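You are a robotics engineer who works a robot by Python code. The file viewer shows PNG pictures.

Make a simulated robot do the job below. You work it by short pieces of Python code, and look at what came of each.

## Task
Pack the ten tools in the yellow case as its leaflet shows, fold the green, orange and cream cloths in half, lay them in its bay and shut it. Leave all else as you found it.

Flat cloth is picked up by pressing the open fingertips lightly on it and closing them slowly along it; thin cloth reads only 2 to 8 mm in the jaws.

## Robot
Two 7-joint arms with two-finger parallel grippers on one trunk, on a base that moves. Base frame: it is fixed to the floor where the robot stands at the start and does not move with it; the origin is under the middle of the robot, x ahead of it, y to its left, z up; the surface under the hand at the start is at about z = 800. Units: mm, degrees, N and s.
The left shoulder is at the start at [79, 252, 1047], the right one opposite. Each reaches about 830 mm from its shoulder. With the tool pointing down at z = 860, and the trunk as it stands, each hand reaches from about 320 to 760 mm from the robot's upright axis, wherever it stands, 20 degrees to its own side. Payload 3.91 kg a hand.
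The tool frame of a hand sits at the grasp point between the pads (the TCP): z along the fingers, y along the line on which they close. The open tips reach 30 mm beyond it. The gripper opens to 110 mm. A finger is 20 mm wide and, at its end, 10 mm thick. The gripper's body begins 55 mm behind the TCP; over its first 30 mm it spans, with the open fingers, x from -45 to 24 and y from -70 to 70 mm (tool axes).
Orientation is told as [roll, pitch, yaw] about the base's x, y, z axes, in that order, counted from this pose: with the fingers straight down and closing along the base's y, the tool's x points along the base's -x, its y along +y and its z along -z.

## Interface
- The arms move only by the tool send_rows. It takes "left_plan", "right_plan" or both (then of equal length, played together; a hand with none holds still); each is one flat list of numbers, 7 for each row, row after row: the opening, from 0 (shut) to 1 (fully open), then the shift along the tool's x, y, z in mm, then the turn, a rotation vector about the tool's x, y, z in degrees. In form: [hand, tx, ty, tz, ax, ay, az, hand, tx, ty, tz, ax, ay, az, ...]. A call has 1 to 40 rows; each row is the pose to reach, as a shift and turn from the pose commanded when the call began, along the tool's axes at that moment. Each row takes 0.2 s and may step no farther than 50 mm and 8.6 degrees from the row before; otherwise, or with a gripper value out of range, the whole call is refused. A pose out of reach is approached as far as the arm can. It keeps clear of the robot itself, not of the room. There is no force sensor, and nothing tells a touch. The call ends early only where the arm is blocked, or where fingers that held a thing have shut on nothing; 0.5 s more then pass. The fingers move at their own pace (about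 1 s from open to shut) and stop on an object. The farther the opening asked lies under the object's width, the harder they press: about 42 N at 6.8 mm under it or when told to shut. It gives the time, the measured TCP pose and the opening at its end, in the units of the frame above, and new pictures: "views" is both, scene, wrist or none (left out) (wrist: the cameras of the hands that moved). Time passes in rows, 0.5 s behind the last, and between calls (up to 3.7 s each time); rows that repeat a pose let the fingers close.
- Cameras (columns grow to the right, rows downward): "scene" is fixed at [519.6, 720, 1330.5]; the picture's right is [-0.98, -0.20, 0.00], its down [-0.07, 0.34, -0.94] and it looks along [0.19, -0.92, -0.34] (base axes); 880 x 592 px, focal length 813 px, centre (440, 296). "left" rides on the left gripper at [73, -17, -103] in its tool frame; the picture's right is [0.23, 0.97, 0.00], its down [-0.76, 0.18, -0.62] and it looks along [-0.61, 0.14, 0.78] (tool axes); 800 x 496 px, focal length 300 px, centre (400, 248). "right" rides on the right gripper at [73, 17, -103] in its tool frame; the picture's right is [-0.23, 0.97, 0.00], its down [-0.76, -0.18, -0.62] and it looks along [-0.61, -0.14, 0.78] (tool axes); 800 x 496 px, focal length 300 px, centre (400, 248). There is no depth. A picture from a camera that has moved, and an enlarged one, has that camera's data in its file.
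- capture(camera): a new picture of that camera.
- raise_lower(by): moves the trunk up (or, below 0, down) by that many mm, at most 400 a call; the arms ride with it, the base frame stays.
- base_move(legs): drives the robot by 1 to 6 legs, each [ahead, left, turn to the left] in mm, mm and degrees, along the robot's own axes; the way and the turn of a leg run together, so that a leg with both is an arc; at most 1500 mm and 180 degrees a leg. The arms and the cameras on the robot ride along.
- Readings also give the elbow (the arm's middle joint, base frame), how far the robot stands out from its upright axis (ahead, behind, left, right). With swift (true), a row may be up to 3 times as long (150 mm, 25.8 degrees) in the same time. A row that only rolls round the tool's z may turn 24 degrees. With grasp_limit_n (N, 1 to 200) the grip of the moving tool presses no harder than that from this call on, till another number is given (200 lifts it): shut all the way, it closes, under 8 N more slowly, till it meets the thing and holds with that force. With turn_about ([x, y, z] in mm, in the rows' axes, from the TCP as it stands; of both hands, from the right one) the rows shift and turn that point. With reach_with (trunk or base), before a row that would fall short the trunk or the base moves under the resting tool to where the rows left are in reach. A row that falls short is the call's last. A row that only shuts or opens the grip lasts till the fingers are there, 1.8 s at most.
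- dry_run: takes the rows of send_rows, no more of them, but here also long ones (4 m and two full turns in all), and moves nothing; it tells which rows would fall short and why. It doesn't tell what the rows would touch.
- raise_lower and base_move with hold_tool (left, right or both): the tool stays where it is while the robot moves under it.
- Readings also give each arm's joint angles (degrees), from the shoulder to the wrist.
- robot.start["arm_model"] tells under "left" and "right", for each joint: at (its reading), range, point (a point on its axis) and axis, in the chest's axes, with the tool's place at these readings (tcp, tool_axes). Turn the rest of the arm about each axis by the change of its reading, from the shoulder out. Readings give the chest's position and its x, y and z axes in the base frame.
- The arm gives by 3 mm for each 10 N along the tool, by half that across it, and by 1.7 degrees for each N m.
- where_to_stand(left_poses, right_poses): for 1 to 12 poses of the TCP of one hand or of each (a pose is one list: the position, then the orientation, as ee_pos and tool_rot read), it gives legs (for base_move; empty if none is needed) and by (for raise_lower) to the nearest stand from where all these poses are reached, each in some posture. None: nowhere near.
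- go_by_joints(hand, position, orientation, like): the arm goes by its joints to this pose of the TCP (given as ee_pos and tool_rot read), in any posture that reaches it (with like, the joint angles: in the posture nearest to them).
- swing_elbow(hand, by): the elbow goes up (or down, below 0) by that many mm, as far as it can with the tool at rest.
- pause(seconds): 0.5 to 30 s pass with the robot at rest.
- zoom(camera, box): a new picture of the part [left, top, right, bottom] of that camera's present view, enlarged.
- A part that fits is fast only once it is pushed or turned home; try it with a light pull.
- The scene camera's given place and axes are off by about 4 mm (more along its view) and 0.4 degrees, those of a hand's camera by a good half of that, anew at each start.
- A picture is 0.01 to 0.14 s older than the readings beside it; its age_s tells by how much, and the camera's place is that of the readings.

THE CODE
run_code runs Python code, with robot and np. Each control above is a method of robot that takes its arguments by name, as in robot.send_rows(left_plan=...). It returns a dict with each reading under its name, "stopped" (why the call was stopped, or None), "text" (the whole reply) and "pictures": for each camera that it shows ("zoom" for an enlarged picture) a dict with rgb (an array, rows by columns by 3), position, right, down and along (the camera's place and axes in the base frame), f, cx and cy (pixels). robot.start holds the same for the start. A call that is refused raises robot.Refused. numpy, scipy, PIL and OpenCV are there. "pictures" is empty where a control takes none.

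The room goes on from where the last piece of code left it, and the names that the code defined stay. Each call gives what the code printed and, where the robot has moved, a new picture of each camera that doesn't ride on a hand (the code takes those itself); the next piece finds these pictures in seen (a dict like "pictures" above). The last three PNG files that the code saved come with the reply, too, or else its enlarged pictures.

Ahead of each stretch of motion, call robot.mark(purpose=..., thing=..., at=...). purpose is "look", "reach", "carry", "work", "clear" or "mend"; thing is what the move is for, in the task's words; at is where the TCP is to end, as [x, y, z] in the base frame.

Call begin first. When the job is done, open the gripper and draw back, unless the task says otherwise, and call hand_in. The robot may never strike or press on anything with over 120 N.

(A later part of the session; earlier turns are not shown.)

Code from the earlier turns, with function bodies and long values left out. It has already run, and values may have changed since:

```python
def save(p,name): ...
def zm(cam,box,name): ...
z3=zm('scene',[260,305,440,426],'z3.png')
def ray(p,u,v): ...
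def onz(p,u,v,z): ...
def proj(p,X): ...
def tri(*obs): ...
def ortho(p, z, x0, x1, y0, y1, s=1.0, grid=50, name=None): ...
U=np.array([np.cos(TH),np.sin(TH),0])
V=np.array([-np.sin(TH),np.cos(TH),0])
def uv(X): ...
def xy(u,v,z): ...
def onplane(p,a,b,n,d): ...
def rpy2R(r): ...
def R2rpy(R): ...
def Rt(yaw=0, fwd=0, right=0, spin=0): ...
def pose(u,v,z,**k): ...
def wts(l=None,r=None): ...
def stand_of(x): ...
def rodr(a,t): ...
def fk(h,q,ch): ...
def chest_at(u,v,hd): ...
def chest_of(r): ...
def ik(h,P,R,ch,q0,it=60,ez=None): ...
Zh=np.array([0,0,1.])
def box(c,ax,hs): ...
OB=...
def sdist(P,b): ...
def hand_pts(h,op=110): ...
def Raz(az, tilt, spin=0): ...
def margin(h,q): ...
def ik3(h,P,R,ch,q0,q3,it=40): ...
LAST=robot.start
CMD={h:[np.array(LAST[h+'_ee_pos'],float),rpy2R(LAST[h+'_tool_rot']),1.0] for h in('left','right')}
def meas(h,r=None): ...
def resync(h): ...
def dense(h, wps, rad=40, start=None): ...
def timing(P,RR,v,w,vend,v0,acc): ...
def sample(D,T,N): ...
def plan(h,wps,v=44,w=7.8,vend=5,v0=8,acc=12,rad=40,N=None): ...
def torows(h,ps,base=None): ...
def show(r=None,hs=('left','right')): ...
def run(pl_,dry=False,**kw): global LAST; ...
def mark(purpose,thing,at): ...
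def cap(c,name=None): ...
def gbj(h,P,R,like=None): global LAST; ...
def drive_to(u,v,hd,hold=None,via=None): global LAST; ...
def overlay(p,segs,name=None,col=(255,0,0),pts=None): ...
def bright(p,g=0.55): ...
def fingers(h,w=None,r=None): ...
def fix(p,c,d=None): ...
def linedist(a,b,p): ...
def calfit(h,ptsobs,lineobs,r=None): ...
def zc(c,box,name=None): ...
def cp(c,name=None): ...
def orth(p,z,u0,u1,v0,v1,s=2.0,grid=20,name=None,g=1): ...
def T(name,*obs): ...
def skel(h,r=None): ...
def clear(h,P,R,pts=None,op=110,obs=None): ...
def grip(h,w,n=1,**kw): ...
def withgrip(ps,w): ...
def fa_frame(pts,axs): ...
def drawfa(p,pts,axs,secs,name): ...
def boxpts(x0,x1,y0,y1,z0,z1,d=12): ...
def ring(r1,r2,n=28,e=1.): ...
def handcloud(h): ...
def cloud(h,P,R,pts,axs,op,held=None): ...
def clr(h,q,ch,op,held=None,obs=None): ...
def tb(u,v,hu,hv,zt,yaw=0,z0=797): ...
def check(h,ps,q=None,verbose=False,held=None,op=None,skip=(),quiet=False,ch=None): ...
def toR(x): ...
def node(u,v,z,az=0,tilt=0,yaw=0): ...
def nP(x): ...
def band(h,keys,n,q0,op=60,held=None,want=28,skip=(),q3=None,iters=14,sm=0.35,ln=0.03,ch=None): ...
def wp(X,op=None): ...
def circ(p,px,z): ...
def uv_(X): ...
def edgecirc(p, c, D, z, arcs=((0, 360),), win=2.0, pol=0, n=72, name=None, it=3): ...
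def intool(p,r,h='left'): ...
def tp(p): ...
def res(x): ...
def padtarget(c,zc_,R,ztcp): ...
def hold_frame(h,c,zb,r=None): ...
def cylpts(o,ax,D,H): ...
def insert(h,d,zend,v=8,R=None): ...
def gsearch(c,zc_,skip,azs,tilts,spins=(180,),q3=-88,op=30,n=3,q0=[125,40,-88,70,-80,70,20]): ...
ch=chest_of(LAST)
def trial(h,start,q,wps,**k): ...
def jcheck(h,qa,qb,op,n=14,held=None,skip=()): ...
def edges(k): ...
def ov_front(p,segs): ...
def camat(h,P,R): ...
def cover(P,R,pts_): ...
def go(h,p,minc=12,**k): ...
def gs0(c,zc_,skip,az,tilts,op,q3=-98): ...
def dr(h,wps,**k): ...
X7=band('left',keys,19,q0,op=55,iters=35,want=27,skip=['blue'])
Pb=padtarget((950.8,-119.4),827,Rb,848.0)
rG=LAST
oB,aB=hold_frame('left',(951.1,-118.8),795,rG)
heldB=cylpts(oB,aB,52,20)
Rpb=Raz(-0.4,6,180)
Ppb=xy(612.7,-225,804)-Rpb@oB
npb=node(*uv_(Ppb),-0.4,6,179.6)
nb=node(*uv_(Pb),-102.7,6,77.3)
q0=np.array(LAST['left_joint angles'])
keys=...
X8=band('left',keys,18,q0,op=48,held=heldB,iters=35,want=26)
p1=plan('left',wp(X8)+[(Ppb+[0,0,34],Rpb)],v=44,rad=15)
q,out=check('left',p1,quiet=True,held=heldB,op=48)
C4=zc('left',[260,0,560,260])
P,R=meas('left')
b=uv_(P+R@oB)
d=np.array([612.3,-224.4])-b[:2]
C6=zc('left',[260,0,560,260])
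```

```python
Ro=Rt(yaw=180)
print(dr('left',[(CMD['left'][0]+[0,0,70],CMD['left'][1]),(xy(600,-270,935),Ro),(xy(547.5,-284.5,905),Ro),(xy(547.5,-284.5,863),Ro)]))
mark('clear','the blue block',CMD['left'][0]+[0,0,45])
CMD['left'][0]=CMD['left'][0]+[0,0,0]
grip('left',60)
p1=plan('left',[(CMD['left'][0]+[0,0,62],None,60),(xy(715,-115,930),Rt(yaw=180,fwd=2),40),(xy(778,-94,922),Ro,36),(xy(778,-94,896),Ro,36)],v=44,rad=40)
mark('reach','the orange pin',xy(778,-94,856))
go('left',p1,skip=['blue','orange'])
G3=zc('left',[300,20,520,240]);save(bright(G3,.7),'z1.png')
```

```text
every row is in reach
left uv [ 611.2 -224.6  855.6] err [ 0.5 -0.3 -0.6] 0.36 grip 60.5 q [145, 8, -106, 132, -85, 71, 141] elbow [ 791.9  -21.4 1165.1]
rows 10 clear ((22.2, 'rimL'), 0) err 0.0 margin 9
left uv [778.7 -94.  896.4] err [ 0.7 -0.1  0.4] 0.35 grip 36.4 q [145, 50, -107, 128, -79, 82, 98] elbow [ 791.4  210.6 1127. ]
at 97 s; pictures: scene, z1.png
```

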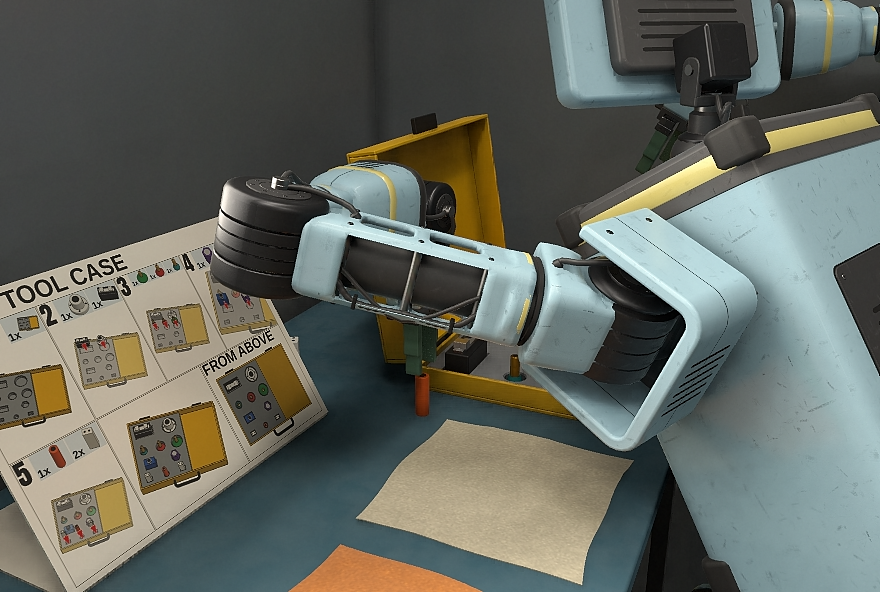

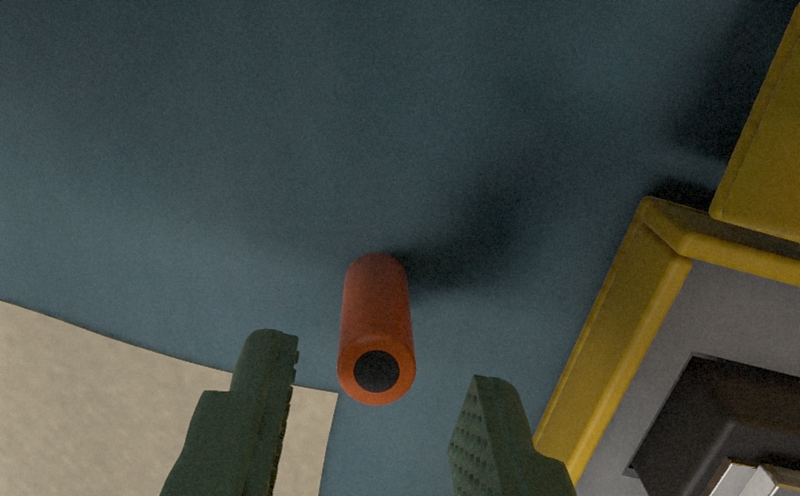

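```python
for z in (850,853,856):
    c,D,_=circ(G3,[(355,371),(377,350),(400,371),(377,393)],z);print(z,edgecirc(G3,c,D,z,win=1),edgecirc(G3,c,18,z-.7,win=1,arcs=[(90,270)]))
for z in (794,797):
    print('foot',z,circ(G3,[(345,275),(356,258),(377,252),(398,259),(408,277)],z),uv(onz(G3,377,252,z)))
c=onz(z3,793,343,853);n_=np.array(z3['position'])-c;n_[2]=0;n_/=np.linalg.norm(n_)
print([uv(onplane(z3,*q,n_,c@n_+o)) for q,o in[((793,343),0),((794,545),9)]])
```

```text
850 (array([775.48, -94.65]), np.float64(11.22), 0.05) (array([775.48, -94.55]), np.float64(19.15), 0.05)
853 (array([776.97, -94.32]), np.float64(10.99), 0.04) (array([777.01, -94.21]), np.float64(18.8), 0.03)
856 (array([778.45, -94.  ]), np.float64(10.77), 0.04) (array([778.42, -93.86]), np.float64(18.34), 0.05)
foot 794 (array([776.27, -94.13]), np.float64(19.91), 0.18) [785.8 -92.1 794. ]
foot 797 (array([777.34, -93.9 ]), np.float64(19.62), 0.17) [786.8 -91.9 797. ]
[array([778.5, -91. , 853. ]), array([774.9, -82.7, 795. ])]
at 97 s; pictures: none, as the robot has not moved
```

```python
Po=xy(776.6,-94.3,855)
p1=plan('left',[(Po+[0,0,26],Ro,36),(Po,Ro,36)],v=18,vend=3,v0=5,rad=8)
run({'left':withgrip(p1+[p1[-1]],0)},grasp_limit_n=12)
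G4=zc('left',[300,80,520,290]);save(bright(G4,.7),'z1.png');rG=LAST
for z in (850,853,856):print(z,edgecirc(G4,(776.9+(z-853)*.7,-94.3),11,z,win=1.5))
assert 12<LAST['left_grip_width']<21
oO,aO=hold_frame('left',(776.8,-94.3),795,rG);heldO=cylpts(oO,aO,19,20);OB.pop('orange');print(oO)
Ppo=xy(547.3,-284.3,804)-Ro@oO
p1=plan('left',[(Po+[0,0,62],Ro),(xy(735,-125,945),Ro),(xy(590,-268,938),Ro),(Ppo+[0,0,56],Ro),(Ppo+[0,0,36],Ro)],v=44,rad=35)
print(run({'left':p1+[(Ppo,Ro,0)]},dry=True));check('left',p1,held=heldO,op=19)
```

```text
left uv [776.8 -94.7 855. ] err [ 0.1 -0.4  0. ] 0.3 grip 18.4 q [141, 49, -111, 129, -85, 77, 100] elbow [ 797.8  205.9 1111.1]
850 (array([774.01, -95.5 ]), np.float64(11.48), 0.05)
853 (array([776.04, -95.  ]), np.float64(11.16), 0.04)
856 (array([778.09, -94.52]), np.float64(10.85), 0.04)
[ 0.2078929  -0.26627571 60.00019598]
every row is in reach
rows 12 min clear ((22.3, 'rimF'), 11) max err 0.0 min margin 14 end q [150, -3, -98, 121, -71, 69, 140] elbow [ 752.9  -78.2 1191.4]
at 100 s; pictures: scene, z1.png
```

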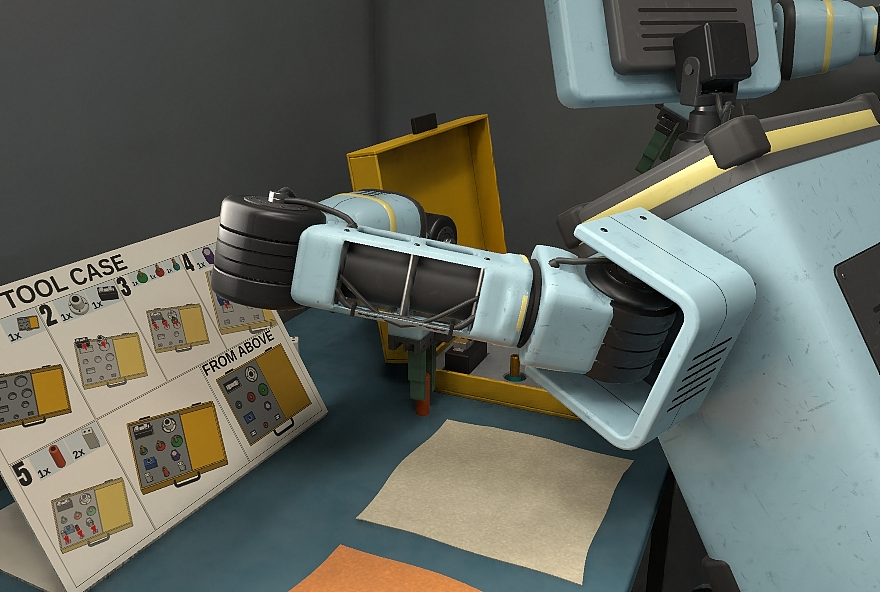

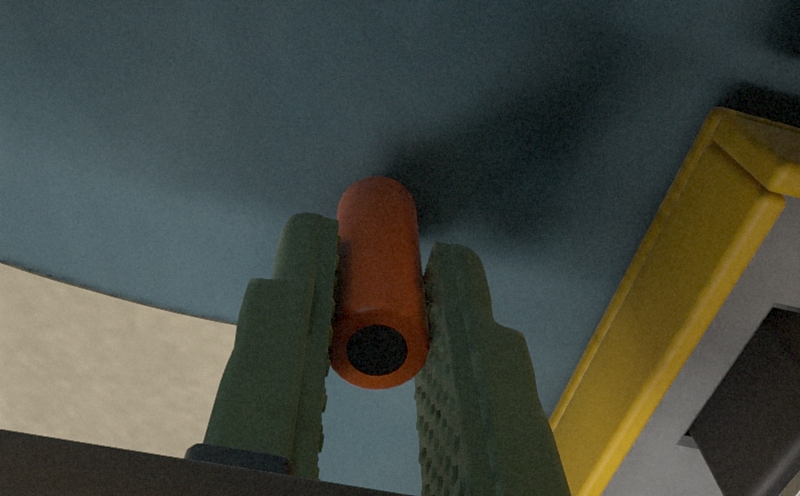

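```python
oO,aO=hold_frame('left',(777.5,-94.7),796.5,rG);Ppo=xy(547.3,-284.3,804)-Ro@oO
p1=plan('left',[(Po+[0,0,62],Ro),(xy(735,-125,945),Ro),(xy(590,-268,938),Ro),(Ppo+[0,0,56],Ro),(Ppo+[0,0,36],Ro)],v=44,rad=35)
mark('carry','the orange pin',Ppo)
go('left',p1,held=heldO,op=19)
C4=zc('left',[240,0,600,260]);save(bright(C4,.6),'z2.png');r4=LAST
orth(C4,822,520,600,-390,-180,6,grid=5,name='a.png',g=.55)
```

```text
rows 12 clear ((21.1, 'rimF'), 11) err 0.0 margin 14
left uv [ 546.7 -284.4  898.4] err [ 0.2 -0.3 -0.1] 0.24 grip 18.4 q [150, -3, -99, 121, -71, 68, 140] elbow [ 753.1  -78.9 1190.7]
at 103 s; pictures: scene, z2.png, a.png
```

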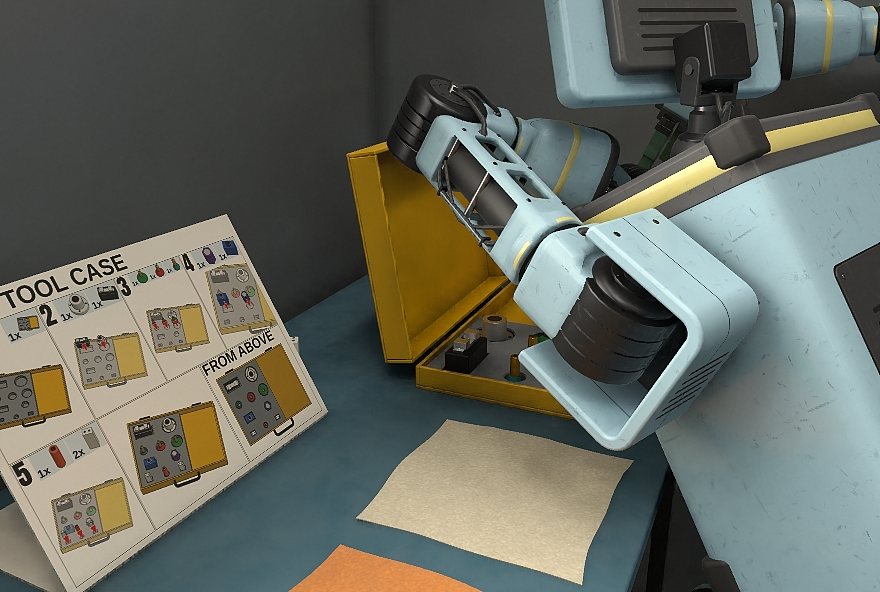

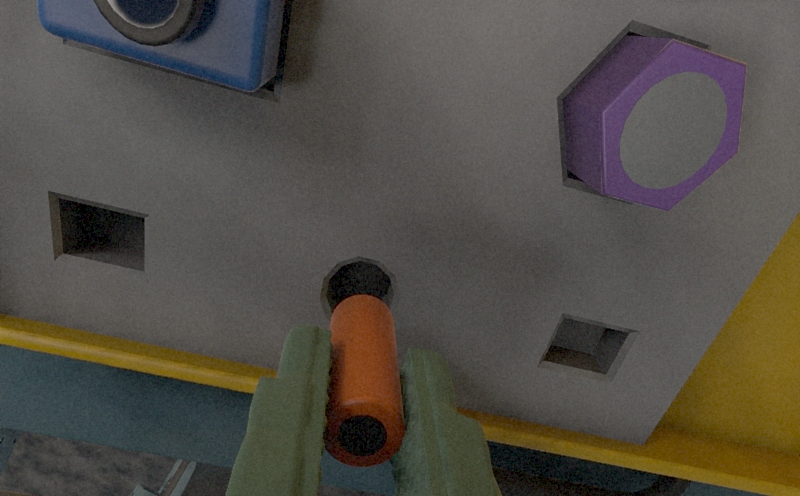

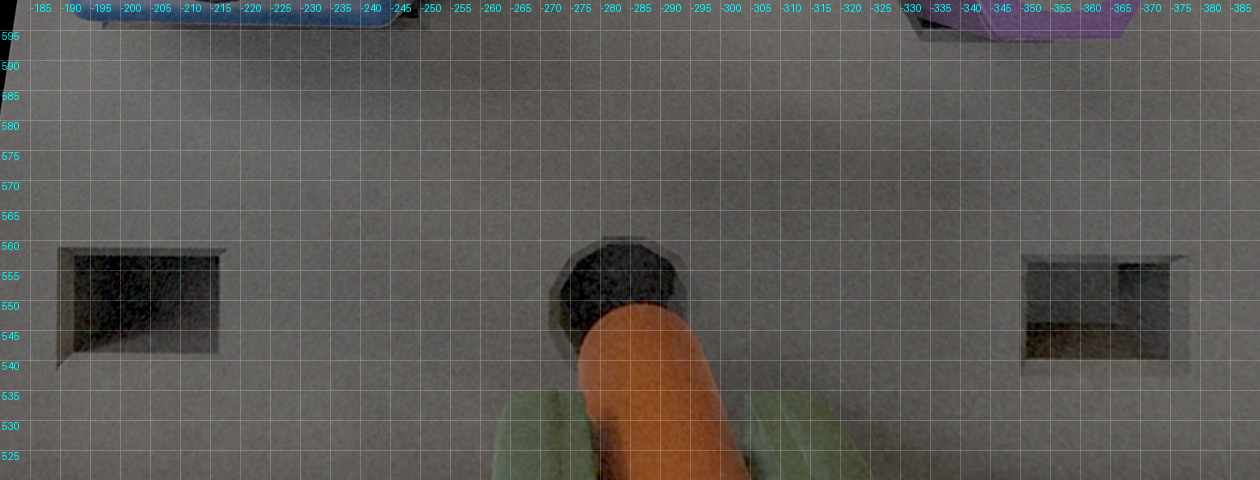

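```python
P,R=meas('left');b=uv_(P+R@oO);d=np.array([548.2,-283.9])-b[:2];print(b,d)
run({'left':insert('left',d,P[2]-(b[2]-804),v=9)})
C6=zc('left',[260,0,560,260]);save(bright(C6,.6),'z1.png')
OB['orange']=tb(548,-284,9.5,9.5,863)
for q3 in (-100,-110,-120,-130):
    print(q3);gsearch((1009.5,-136.6),834,['white1'],(-60.6,29.4,119.4),(4,8,12,16),n=2,q3=q3,op=36,q0=[135,25,q3,70,-50,60,20])
```

```text
[ 547.46479613 -284.66604854  839.90177184] [0.73520387 0.76604854]
left uv [ 547.3 -283.3  863.8] err [0.2 0.1 1.3] 0.24 grip 18.4 q [147, -5, -103, 122, -76, 65, 143] elbow [ 755.7  -89.6 1173.9]
-100
[((6.7, 'leaflet'), 29.4, 4, 180, [128, 33, -100, 74, -88, 85, 92]), ((-1.9, 'leaflet'), -60.6, 4, 180, [129, 36, -100, 75, -84, 81, 0])]
[((14.8, 'leaflet'), 29.4, 8, 180, [129, 33, -100, 77, -92, 85, 95]), ((-1.7, 'leaflet'), -60.6, 8, 180, [129, 39, -100, 78, -85, 76, 1])]
[((6.9, 'lidback'), 29.4, 12, 180, [128, 33, -100, 79, -96, 85, 98]), ((3.2, 'leaflet'), -60.6, 12, 180, [129, 41, -100, 82, -85, 72, 2])]
[((2.1, 'leaflet'), -60.6, 16, 180, [128, 44, -100, 85, -86, 68, 3]), ((-3.5, 'lidback'), 29.4, 16, 180, [128, 33, -100, 82, -101, 86, 101])]
-110
[((12.2, 'leaflet'), 29.4, 4, 180, [134, 32, -110, 74, -81, 79, 91]), ((3.1, 'leaflet'), -60.6, 4, 180, [134, 35, -110, 75, -77, 76, -1])]
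[((19.5, 'leaflet'), 29.4, 8, 180, [134, 32, -110, 77, -85, 79, 95]), ((3.2, 'leaflet'), -60.6, 8, 180, [135, 37, -110, 78, -78, 71, 0])]
[((7.0, 'lidback'), 29.4, 12, 180, [134, 32, -110, 79, -90, 80, 98]), ((5.8, 'leaflet'), -60.6, 12, 180, [135, 40, -110, 82, -79, 67, 1])]
[((20.6, 'leaflet'), 119.4, 16, 180, [130, 19, -110, 51, -76, 97, 171]), ((-0.2, 'leaflet'), -60.6, 16, 180, [135, 43, -110, 85, -81, 63, 2])]
-120
[((14.5, 'leaflet'), 29.4, 4, 180, [139, 30, -120, 74, -74, 74, 90]), ((4.2, 'leaflet'), -60.6, 4, 180, [140, 33, -120, 75, -70, 70, -3])]
[((15.2, 'lidback'), 29.4, 8, 180, [140, 30, -120, 77, -78, 74, 94]), ((9.0, 'leaflet'), -60.6, 8, 180, [140, 35, -120, 78, -71, 66, -2])]
[((7.2, 'lidback'), 29.4, 12, 180, [140, 30, -120, 79, -83, 74, 98]), ((6.7, 'leaflet'), -60.6, 12, 180, [141, 38, -120, 82, -73, 62, 0])]
[((19.1, 'lidback'), 119.4, 16, 180, [134, 18, -120, 51, -68, 93, 169]), ((2.3, 'leaflet'), -60.6, 16, 180, [141, 40, -120, 85, -75, 58, 1])]
-130
[((20.4, 'leaflet'), 29.4, 4, 180, [144, 27, -130, 74, -66, 69, 88]), ((10.8, 'leaflet'), -60.6, 4, 180, [145, 29, -130, 75, -62, 65, -5])]
[((19.3, 'leaflet'), 119.4, 8, 180, [141, 21, -130, 62, -59, 79, 171]), ((14.2, 'leaflet'), -60.6, 8, 180, [146, 32, -130, 78, -64, 61, -4])]
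[((20.3, 'lidback'), 119.4, 12, 180, [139, 18, -130, 56, -59, 84, 169]), ((6.5, 'leaflet'), -60.6, 12, 180, [146, 35, -130, 82, -65, 56, -3])]
[((15.7, 'lidback'), 119.4, 16, 180, [137, 15, -130, 51, -59, 89, 167]), ((1.9, 'leaflet'), -60.6, 16, 180, [147, 37, -130, 85, -67, 52, -2])]
at 104 s; pictures: scene, z1.png
```

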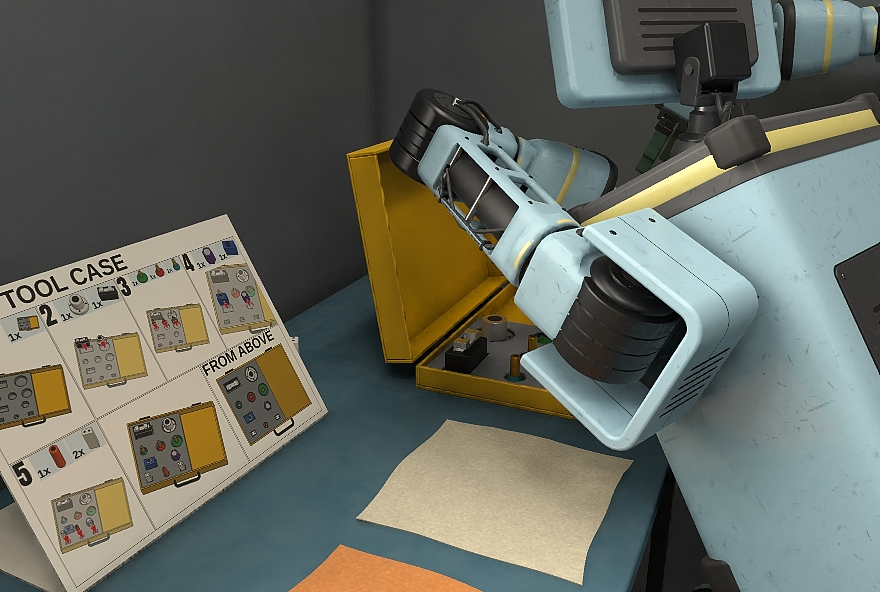

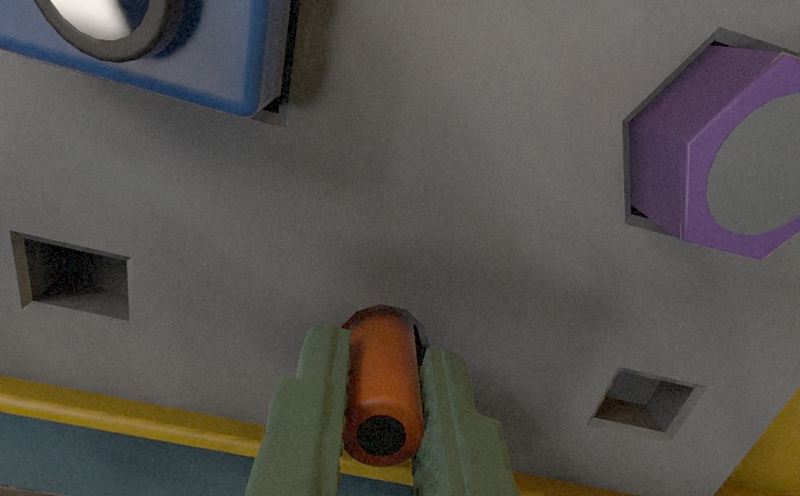

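```python
obs={k:b for k,b in OB.items() if k!='white1'}
for q3 in (-95,-105,-115,-125):
    o=[]
    for t in (12,14,16,18,20):
        R=Raz(119.4,t,0);q,e,pts=ik3('left',xy(1009.5,-136.6,834)-R[:,2]*20,R,ch,[130,20,q3,55,-70,90,-10],q3);o.append((t,round(e),clr('left',q,ch,30,obs=obs)))
    print(q3,o,q.round())
up=(CMD['left'][0]+[0,0,70],CMD['left'][1])
for t in (14,18):
    R=Raz(89.6,t,0);print(t,dr('left',[up,(xy(620,-215,940),Rt(yaw=110,right=-8)),(xy(560,-212,915),R),(xy(548.8,-210,895),R),(xy(548.8,-210,860),R)]))
```

```text
-95 [(12, 0, (8.2, 'leaflet')), (14, 0, (10.4, 'leaflet')), (16, 0, (13.8, 'leaflet')), (18, 0, (18.7, 'leaflet')), (20, 0, (21.1, 'lidback'))] [124.  17. -95.  44. -90. 106. -11.]
-105 [(12, 0, (10.6, 'leaflet')), (14, 0, (14.6, 'leaflet')), (16, 0, (17.6, 'leaflet')), (18, 0, (21.4, 'leaflet')), (20, 0, (18.8, 'lidback'))] [ 127.   16. -105.   44.  -81.  103.  -12.]
-115 [(12, 0, (16.2, 'leaflet')), (14, 0, (18.3, 'leaflet')), (16, 0, (21.0, 'lidback')), (18, 0, (19.5, 'lidback')), (20, 0, (15.6, 'lidback'))] [ 131.   15. -115.   44.  -72.   99.  -12.]
-125 [(12, 0, (21.2, 'leaflet')), (14, 0, (19.9, 'lidback')), (16, 0, (17.2, 'lidback')), (18, 0, (14.8, 'lidback')), (20, 0, (12.2, 'lidback'))] [ 134.   13. -125.   44.  -64.   95.  -14.]
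14 every row is in reach
18 every row is in reach
at 104 s; pictures: scene
```

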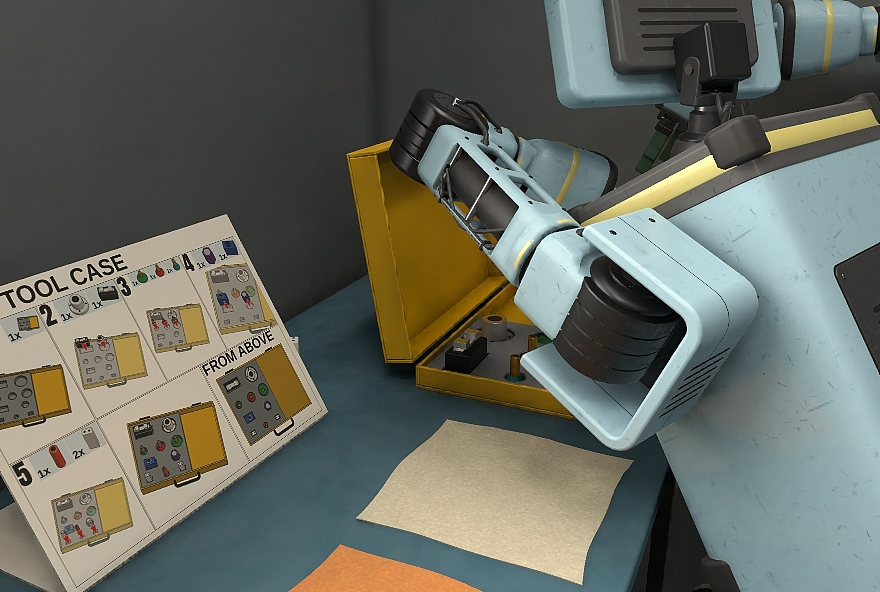

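```python
Rw=Raz(119.4,17,0);Pw=padtarget((1009.5,-136.6),836,Rw,852.5);nw=node(*uv_(Pw),119.4,17,119.4);nc=node(*uv_(CMD['left'][0]),0,0,180)
q0=np.array(LAST['left_joint angles'])
keys=[nc+[3,3,62,0,0,0],node(700,-170,960,0,0,172),node(810,-80,980,-60,10,165),node(900,-70,985,-90,8,155),node(975,-110,955,130,6,135),nw+[0,0,38,0,0,0]]
X9=band('left',keys,19,q0,op=30,iters=35,want=27,skip=['white1','orange']);print(X9.round())
sv=CMD['left'][2];CMD['left'][2]=32/110
p1=plan('left',wp(X9,30),v=44,rad=15)
q,out=check('left',p1,quiet=True,skip=['white1','orange']);print([(o[0],o[3]) for o in out],q.round());check('left',[(Pw,Rw,.28)],q=q,skip=['white1'])
print(run({'left':p1},dry=True));CMD['left'][2]=sv
```

```text
[[ 550. -280.  924.    0.    0.  180.]
 [ 579. -253.  933.    1.    1.  179.]
 [ 607. -225.  942.    1.    3.  178.]
 [ 637. -197.  951.    1.    4.  178.]
 [ 668. -170.  961.    1.    6.  178.]
 [ 701. -144.  972.    1.    7.  180.]
 [ 735. -120.  982.    0.    9.  182.]
 [ 769.  -98.  993.   -1.   10.  185.]
 [ 805.  -81. 1003.   -2.   11.  189.]
 [ 841.  -68. 1011.   -4.   11.  192.]
 [ 876.  -62. 1018.   -6.   10.  195.]
 [ 907.  -63. 1021.   -8.    9.  196.]
 [ 932.  -71. 1021.  -10.    6.  193.]
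 [ 948.  -88. 1015.  -11.    3.  184.]
 [ 960. -109. 1002.  -11.   -0.  173.]
 [ 972. -127.  981.  -12.   -4.  159.]
 [ 986. -137.  953.  -13.   -7.  146.]
 [1000. -139.  923.  -11.  -10.  132.]
 [1012. -141.  890.   -8.  -15.  119.]]
[((24.9, 'rimF'), 19), ((42.4, 'blue'), 20), ((51.6, 'blue'), 18), ((53.1, 'blue'), 16), ((62.1, 'blue'), 12), ((73.8, 'teal'), 10), ((75.4, 'lidL'), 9), ((56.0, 'lidL'), 11), ((65.5, 'lidL'), 14), ((39.7, 'lidL'), 18), ((27.6, 'lidL'), 18), ((28.5, 'lidL'), 19), ((27.5, 'lidL'), 20), ((24.2, 'lidback'), 16), ((25.3, 'leaflet'), 14), ((26.9, 'lidback'), 12), ((16.0, 'leaflet'), 11), ((22.6, 'leaflet'), 10), ((25.3, 'leaflet'), 10), ((26.1, 'leaflet'), 10), ((26.0, 'lidback'), 10), ((24.5, 'lidback'), 10), ((21.0, 'lidback'), 11), ((20.4, 'lidback'), 12), ((19.1, 'lidback'), 12)] [ 131.   19. -105.   49.  -79.  103.  -10.]
rows 1 min clear ((18.9, 'leaflet'), 0) max err 0.0 min margin 16 end q [128, 19, -106, 50, -80, 99, -9] elbow [ 825.5   30.8 1067.3]
every row is in reach
at 104 s; pictures: scene
```

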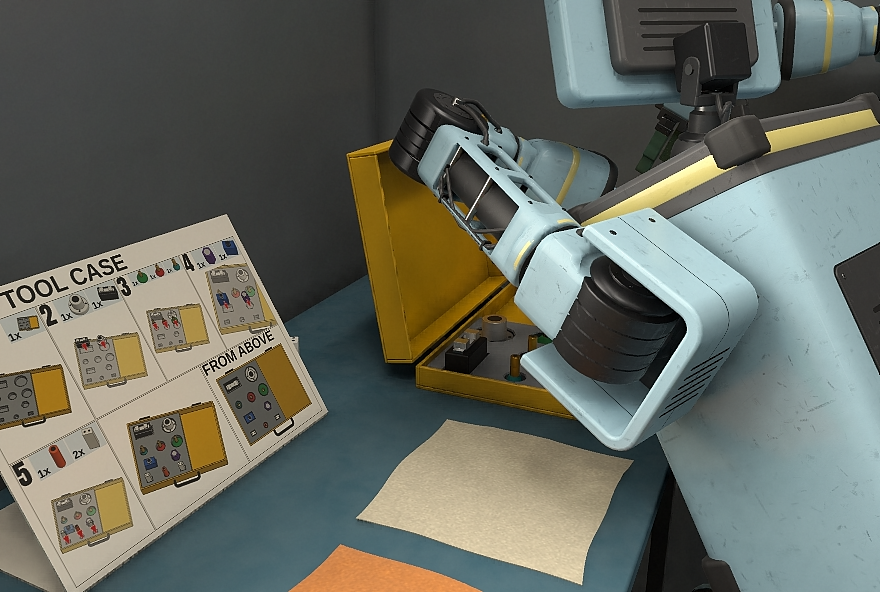

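```python
mark('clear','the orange pin',CMD['left'][0]+[0,0,45])
grip('left',32)
p1=plan('left',wp(X9,32),v=44,rad=15)
mark('reach','the first white tool',Pw)
go('left',p1,skip=['white1','orange'])
G3=zc('left',[300,40,520,260]);save(bright(G3,.7),'z1.png')
orth(G3,849,985,1035,-160,-110,10,grid=5,name='a.png',g=.6)
```

```text
left uv [ 546.8 -283.2  862.5] err [-0.3  0.3  0. ] 0.24 grip 32.0 q [147, -5, -103, 122, -76, 65, 143] elbow [ 754.6  -89.8 1174.1]
rows 25 clear ((16.0, 'leaflet'), 16) err 0.0 margin 9
left uv [1012.2 -141.4  890.6] err [ 0.2 -0.4  0.1] 0.23 grip 32.0 q [130, 19, -102, 49, -81, 104, -10] elbow [ 823.9   30.3 1081.9]
at 110 s; pictures: scene, z1.png, a.png
```

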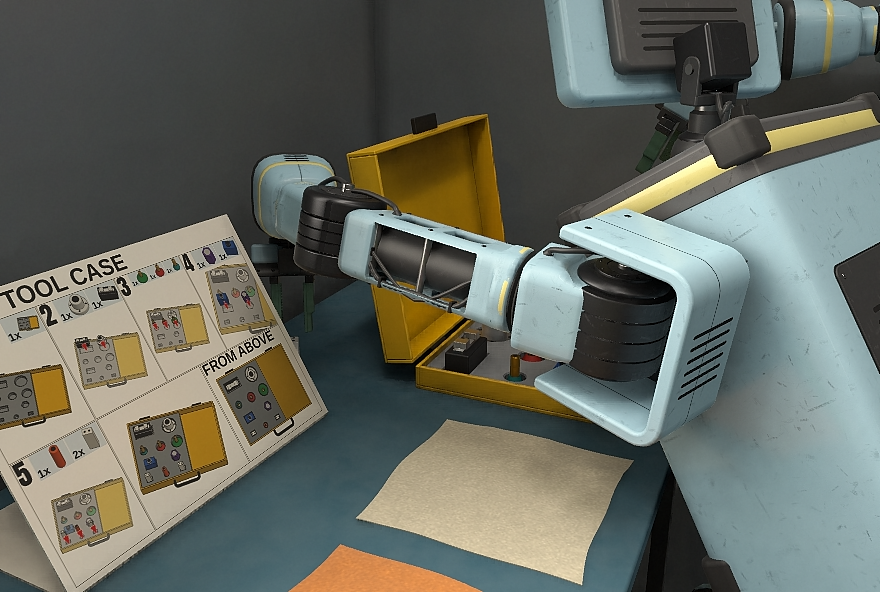

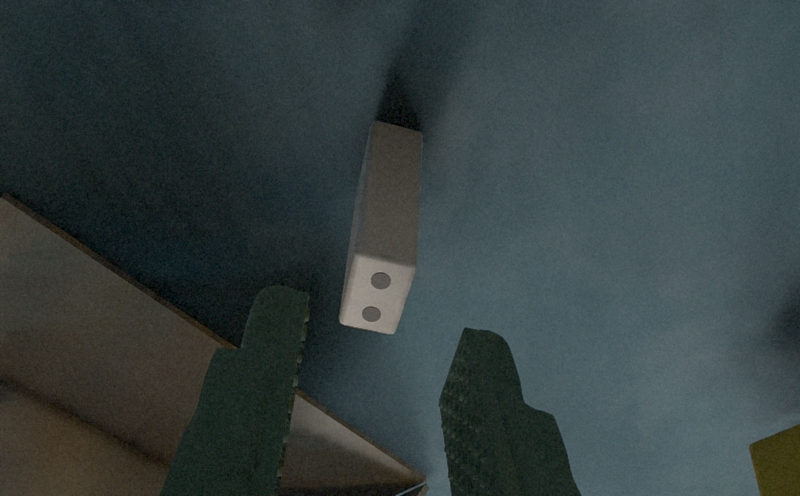

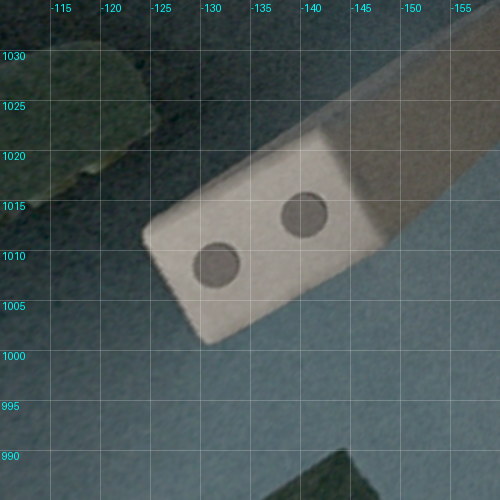

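```python
for z in (846,849):print(z,uv(onz(G3,376,297.5,z)),'near top edge',uv(onz(G3,386.5,259,z-.5)))
for z in (792,795,798):print('foot',z,uv(onz(G3,399.5,126,z)))
Rw=Raz(120,17,0);Pw=padtarget((1010.8,-135.6),836,Rw,852)
p1=plan('left',[(Pw+[0,0,20],Rw,32),(Pw,Rw,32)],v=15,vend=3,v0=5,rad=8)
check('left',p1,skip=['white1'])
run({'left':withgrip(p1+[p1[-1]],0)},grasp_limit_n=15)
G4=zc('left',[300,80,520,290]);save(bright(G4,.7),'z1.png');rG=LAST
orth(G4,849,985,1035,-160,-110,10,grid=5,name='a.png',g=.6)
```

```text
846 [1009.5 -134.   846. ] near top edge [1014.9 -143.5  845.5]
849 [1011.1 -136.1  849. ] near top edge [1016.4 -145.3  848.5]
foot 792 [1015.3 -144.2  792. ]
foot 795 [1016.3 -145.4  795. ]
foot 798 [1017.3 -146.7  798. ]
rows 4 min clear ((16.6, 'leaflet'), 3) max err 0.0 min margin 12 end q [127, 19, -103, 49, -82, 100, -9] elbow [ 825.7   31.3 1062.7]
left uv [1013.8 -140.3  851.7] err [ 0.5 -0.6 -0.3] 0.22 grip 13.7 q [127, 19, -103, 48, -82, 101, -9] elbow [ 826.2   29.8 1062.2]
at 113 s; pictures: scene, z1.png, a.png
```

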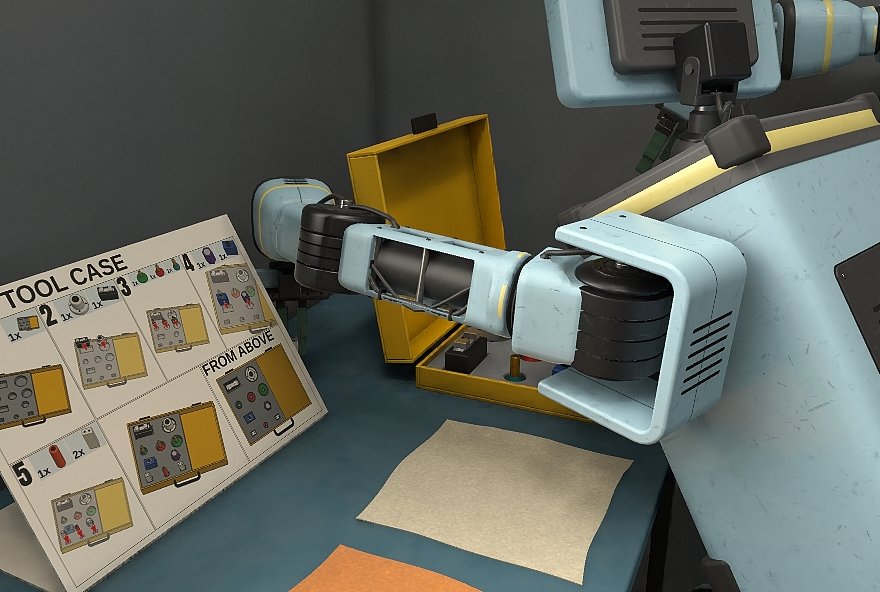

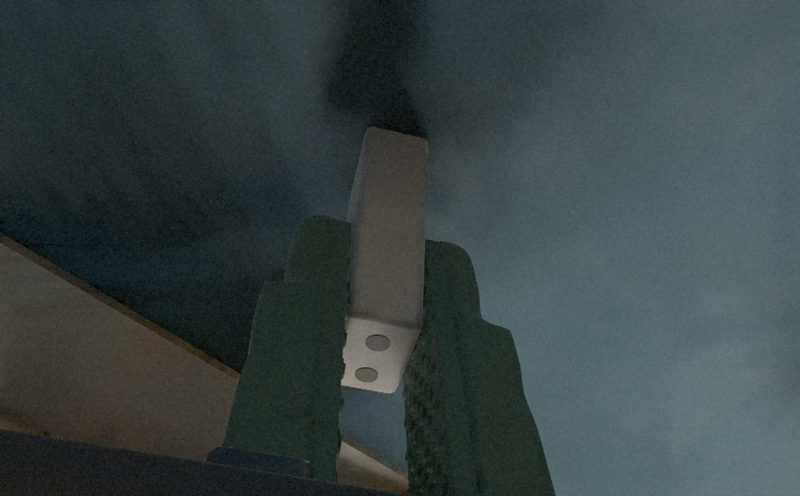

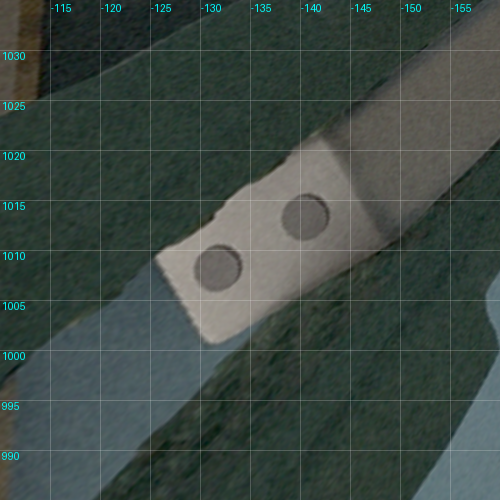

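```python
oW,aW=hold_frame('left',(1010.8,-136.1),795,rG);heldW=cylpts(oW,aW,24,20);OB.pop('white1');print(oW)
Rpw=Raz(89.6,17,0);Ppw=xy(548.8,-203.6,804)-Rpw@oW;npw=node(*uv_(Ppw),89.6,17,89.6);nw=node(*uv_(Pw),120,17,120)
q0=np.array(LAST['left_joint angles'])
keys=[nw+[-2,0,36,0,0,0],node(985,-125,950,140,10,122),node(945,-80,1020,-110,8,115),node(860,-55,1040,-90,12,105),node(760,-90,1000,-90,8,100),node(640,-190,945,90,8,95),npw+[10,0,56,0,0,0]]
X10=band('left',keys,20,q0,op=14,held=heldW,iters=35,want=27);print(X10.round())
p1=plan('left',wp(X10)+[(Ppw+[0,0,36],Rpw)],v=44,rad=15)
print(run({'left':p1+[(Ppw,Rpw,0)]},dry=True))
q,out=check('left',p1,quiet=True,held=heldW,op=14);print([(o[0],o[3]) for o in out],q.round())
```

```text
[11.84425347  0.62476278 55.68701269]
[[1011. -140.  888.   -8.  -15.  120.]
 [1011. -134.  927.   -8.  -11.  116.]
 [1009. -127.  965.   -8.   -8.  112.]
 [1004. -119.  998.   -8.   -4.  108.]
 [ 994. -108. 1024.   -7.   -0.  104.]
 [ 976.  -96. 1044.   -6.    3.  100.]
 [ 951.  -86. 1058.   -4.    6.   98.]
 [ 922.  -79. 1065.   -2.    8.   97.]
 [ 889.  -76. 1066.   -0.   10.   96.]
 [ 855.  -76. 1063.    1.   11.   96.]
 [ 820.  -79. 1055.    2.   11.   96.]
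 [ 786.  -85. 1044.    3.   10.   96.]
 [ 754.  -94. 1031.    3.    8.   96.]
 [ 722. -106. 1016.    4.    6.   95.]
 [ 692. -120. 1000.    3.    3.   95.]
 [ 664. -135.  983.    3.   -0.   94.]
 [ 637. -153.  967.    2.   -4.   93.]
 [ 610. -171.  950.    2.   -8.   92.]
 [ 585. -189.  933.    1.  -13.   91.]
 [ 559. -209.  917.    0.  -17.   90.]]
every row is in reach
[((20.1, 'leaflet'), 13), ((22.0, 'lidback'), 11), ((26.1, 'lidback'), 10), ((35.2, 'leaflet'), 9), ((25.7, 'leaflet'), 8), ((20.8, 'lidback'), 8), ((39.7, 'lidL'), 10), ((37.7, 'lidL'), 13), ((33.4, 'lidL'), 16), ((27.9, 'lidL'), 18), ((40.8, 'lidL'), 20), ((65.8, 'lidL'), 15), ((82.2, 'lidL'), 11), ((99.8, 'teal'), 8), ((76.9, 'teal'), 8), ((51.6, 'blue'), 10), ((27.9, 'blue'), 14), ((22.0, 'blue'), 18), ((29.9, 'rimF'), 19), ((21.4, 'rimF'), 19)] [143.  -0. -96. 125. -63.  84.  51.]
at 113 s; pictures: scene
```

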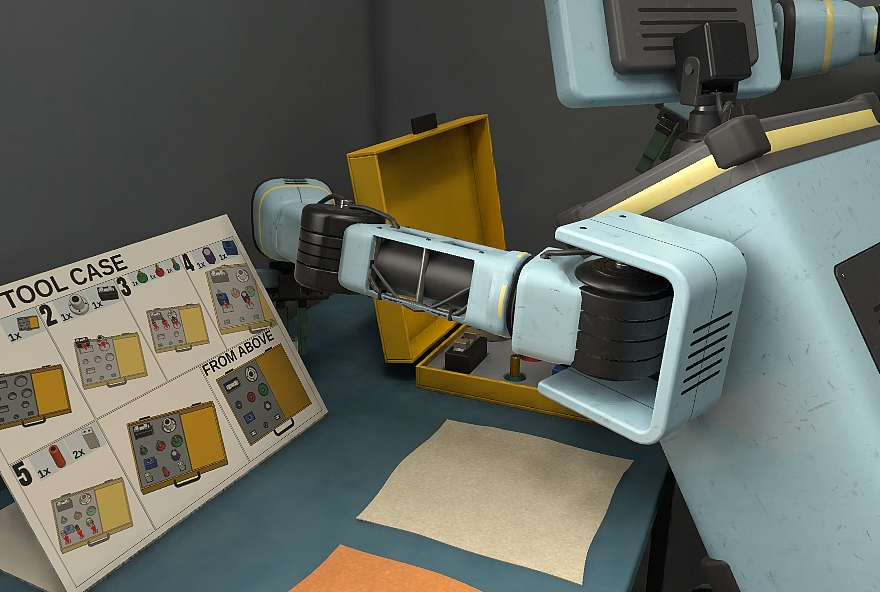

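```python
mark('carry','the first white tool',Ppw)
go('left',p1,held=heldW,op=14)
C4=zc('left',[240,0,600,260]);save(bright(C4,.6),'z2.png');r4=LAST
orth(C4,822.3,525,640,-300,-180,8,grid=5,name='a.png',g=.55)
```

```text
rows 20 clear ((20.1, 'leaflet'), 0) err 0.0 margin 8
left uv [ 549.5 -208.2  897.5] err [0.1 0.3 0.8] 0.26 grip 13.7 q [144, 0, -97, 125, -62, 83, 51] elbow [ 772.6  -68.5 1163.2]
at 118 s; pictures: scene, z2.png, a.png
```

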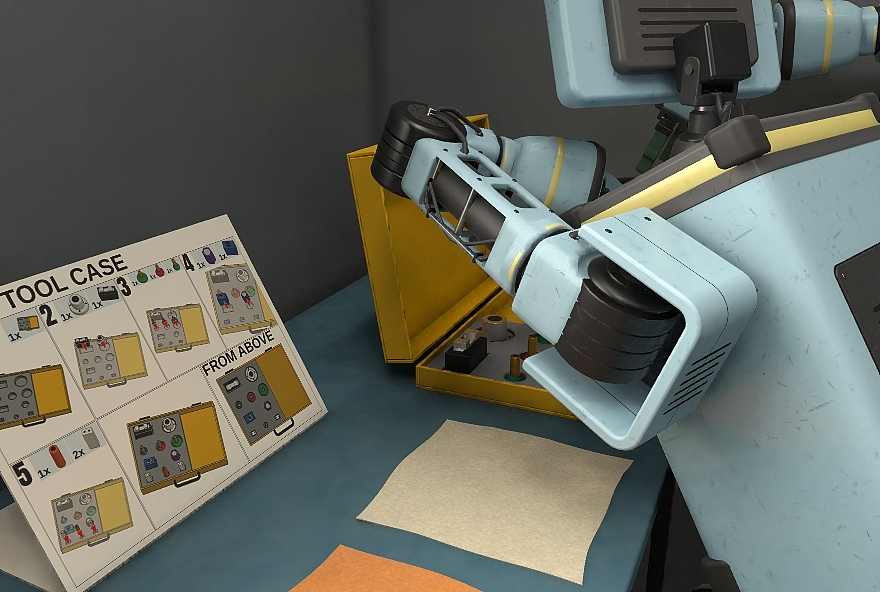

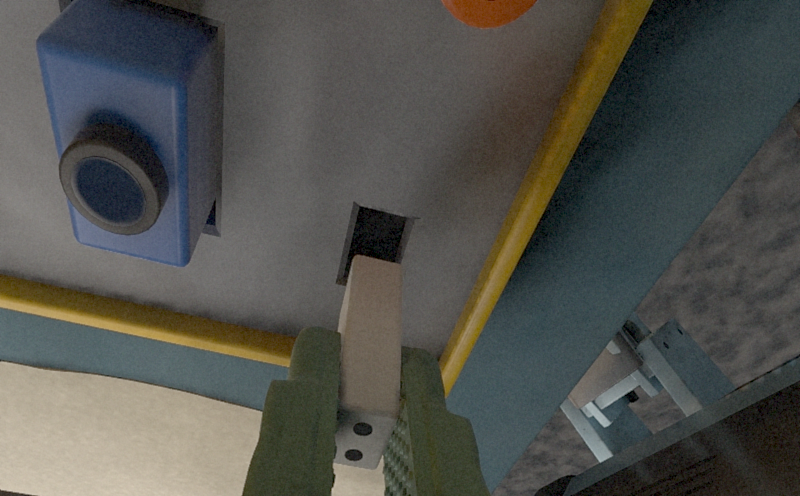

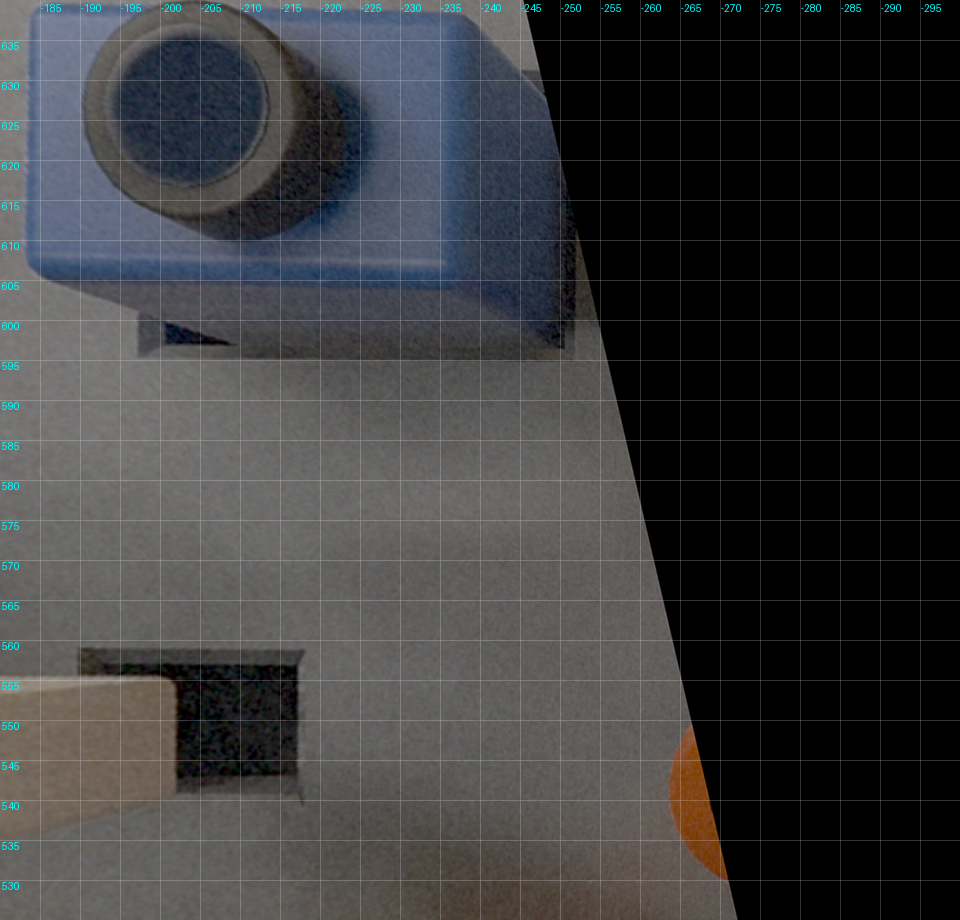

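```python
P,R=meas('left');b=uv_(P+R@oW);ft=uv_(onz(C4,377,258.5,b[2]));print(b,'foot',ft)
cn=np.array([b[0],(b[1]+ft[1]+10.6)/2]);d=np.array([549.1,-204.1])-cn;print(d)
run({'left':insert('left',d,P[2]-(b[2]-804),v=8)})
C6=zc('left',[240,0,600,260]);save(bright(C6,.6),'z1.png')
```

```text
[ 548.97762031 -203.09232933  840.8       ] foot [ 550.35580093 -214.80579581  840.8       ]
[ 0.12237969 -0.45093743]
left uv [ 549.3 -208.7  863.1] err [-0.1  0.4  2.4] 0.27 grip 13.7 q [142, -2, -102, 126, -67, 80, 52] elbow [ 772.9  -78.7 1148. ]
at 119 s; pictures: scene, z1.png
```

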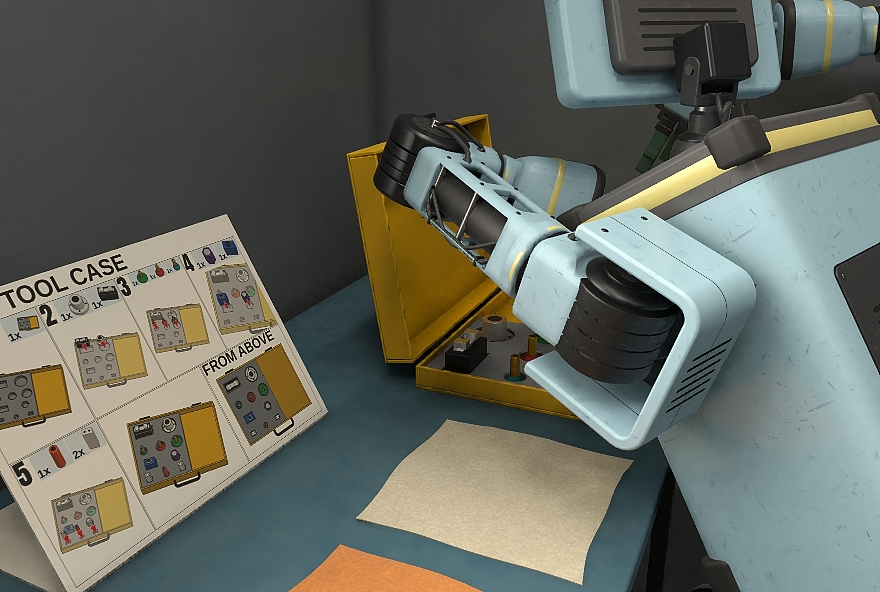

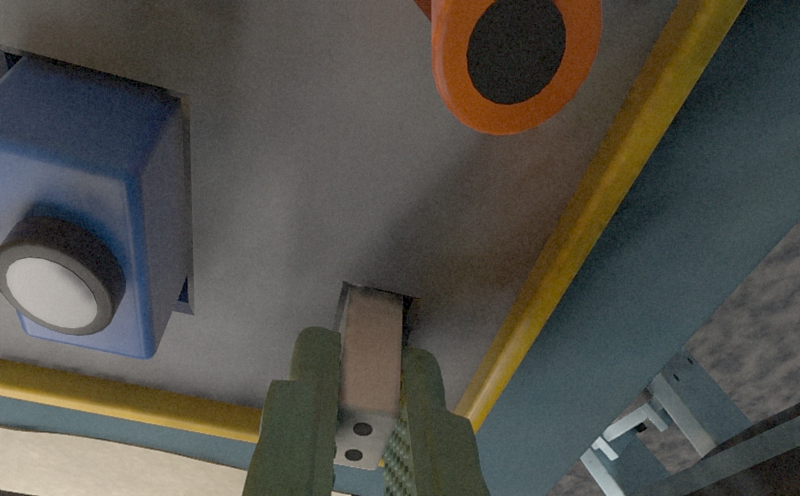

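```python
OB['white1']=tb(549,-204,7,11,861)
S1=cap('scene');c0,CA=chest_of(LAST)
for y in (150,180):
    print(y,[ (CA.T@(onplane(S1,*q,CA[:,1],c0@CA[:,1]+y)-c0)).round() for q in[(657,432),(712,560),(735,570),(590,218),(558,217),(760,175)]])
for q in [(548,0),(560,103),(780,85)]:print('head',(CA.T@(onplane(S1,*q,CA[:,1],c0@CA[:,1]+130)-c0)).round(),uv(onplane(S1,*q,CA[:,1],c0@CA[:,1]+130)))
R3=cap('right');save(bright(R3,.45),'r1.png')
HU,HZ=821,833
def lidax(th):
    a=np.radians(th);return -U*np.cos(a)+Zh*np.sin(a),U*np.sin(a)+Zh*np.cos(a)
def lidpt(th,r,n,v):
    er,en=lidax(th);return xy(HU,v,HZ)+er*r+en*n
def lidob(th):
    er,en=lidax(th);A=[en,V,er]
    return {'lidback':box(lidpt(th,158,45,-371),A,[3.5,214,154]),'lidL':box(lidpt(th,158,24,-160),A,[24,3,154]),'lidR':box(lidpt(th,158,24,-582),A,[24,3,154]),'lidT':box(lidpt(th,309,24,-371),A,[24,214,3]),'lidB':box(lidpt(th,8,24,-371),A,[24,214,3]),'tab':box(lidpt(th,323,20,-371),A,[5,25,12])}
OBs=dict(OB);OB.update(lidob(99.3))
SL=zc('scene',[320,100,540,380]);overlay(SL,[e for k in lidob(99) for e in edges(k)],'a.png');OB=OBs
ST=zc('scene',[385,95,475,155],'z1.png')
```

```text
150 [array([ 112.,  150., -142.]), array([ 112.,  150., -292.]), array([  88.,  150., -305.]), array([ 80., 150., 106.]), array([121., 150., 124.]), array([-117.,  150.,   67.])]
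180 [array([  87.,  180., -135.]), array([  87.,  180., -279.]), array([  65.,  180., -292.]), array([ 57., 180., 102.]), array([ 96., 180., 119.]), array([-132.,  180.,   65.])]
head [ 30. 130. 344.] [ 630.2 -108.9 1329.9]
head [ 70. 130. 240.] [ 608.4 -100.  1220.7]
head [-159.  130.  135.] [ 378.4   -5.1 1257.6]
at 119 s; pictures: r1.png, a.png, z1.png
```

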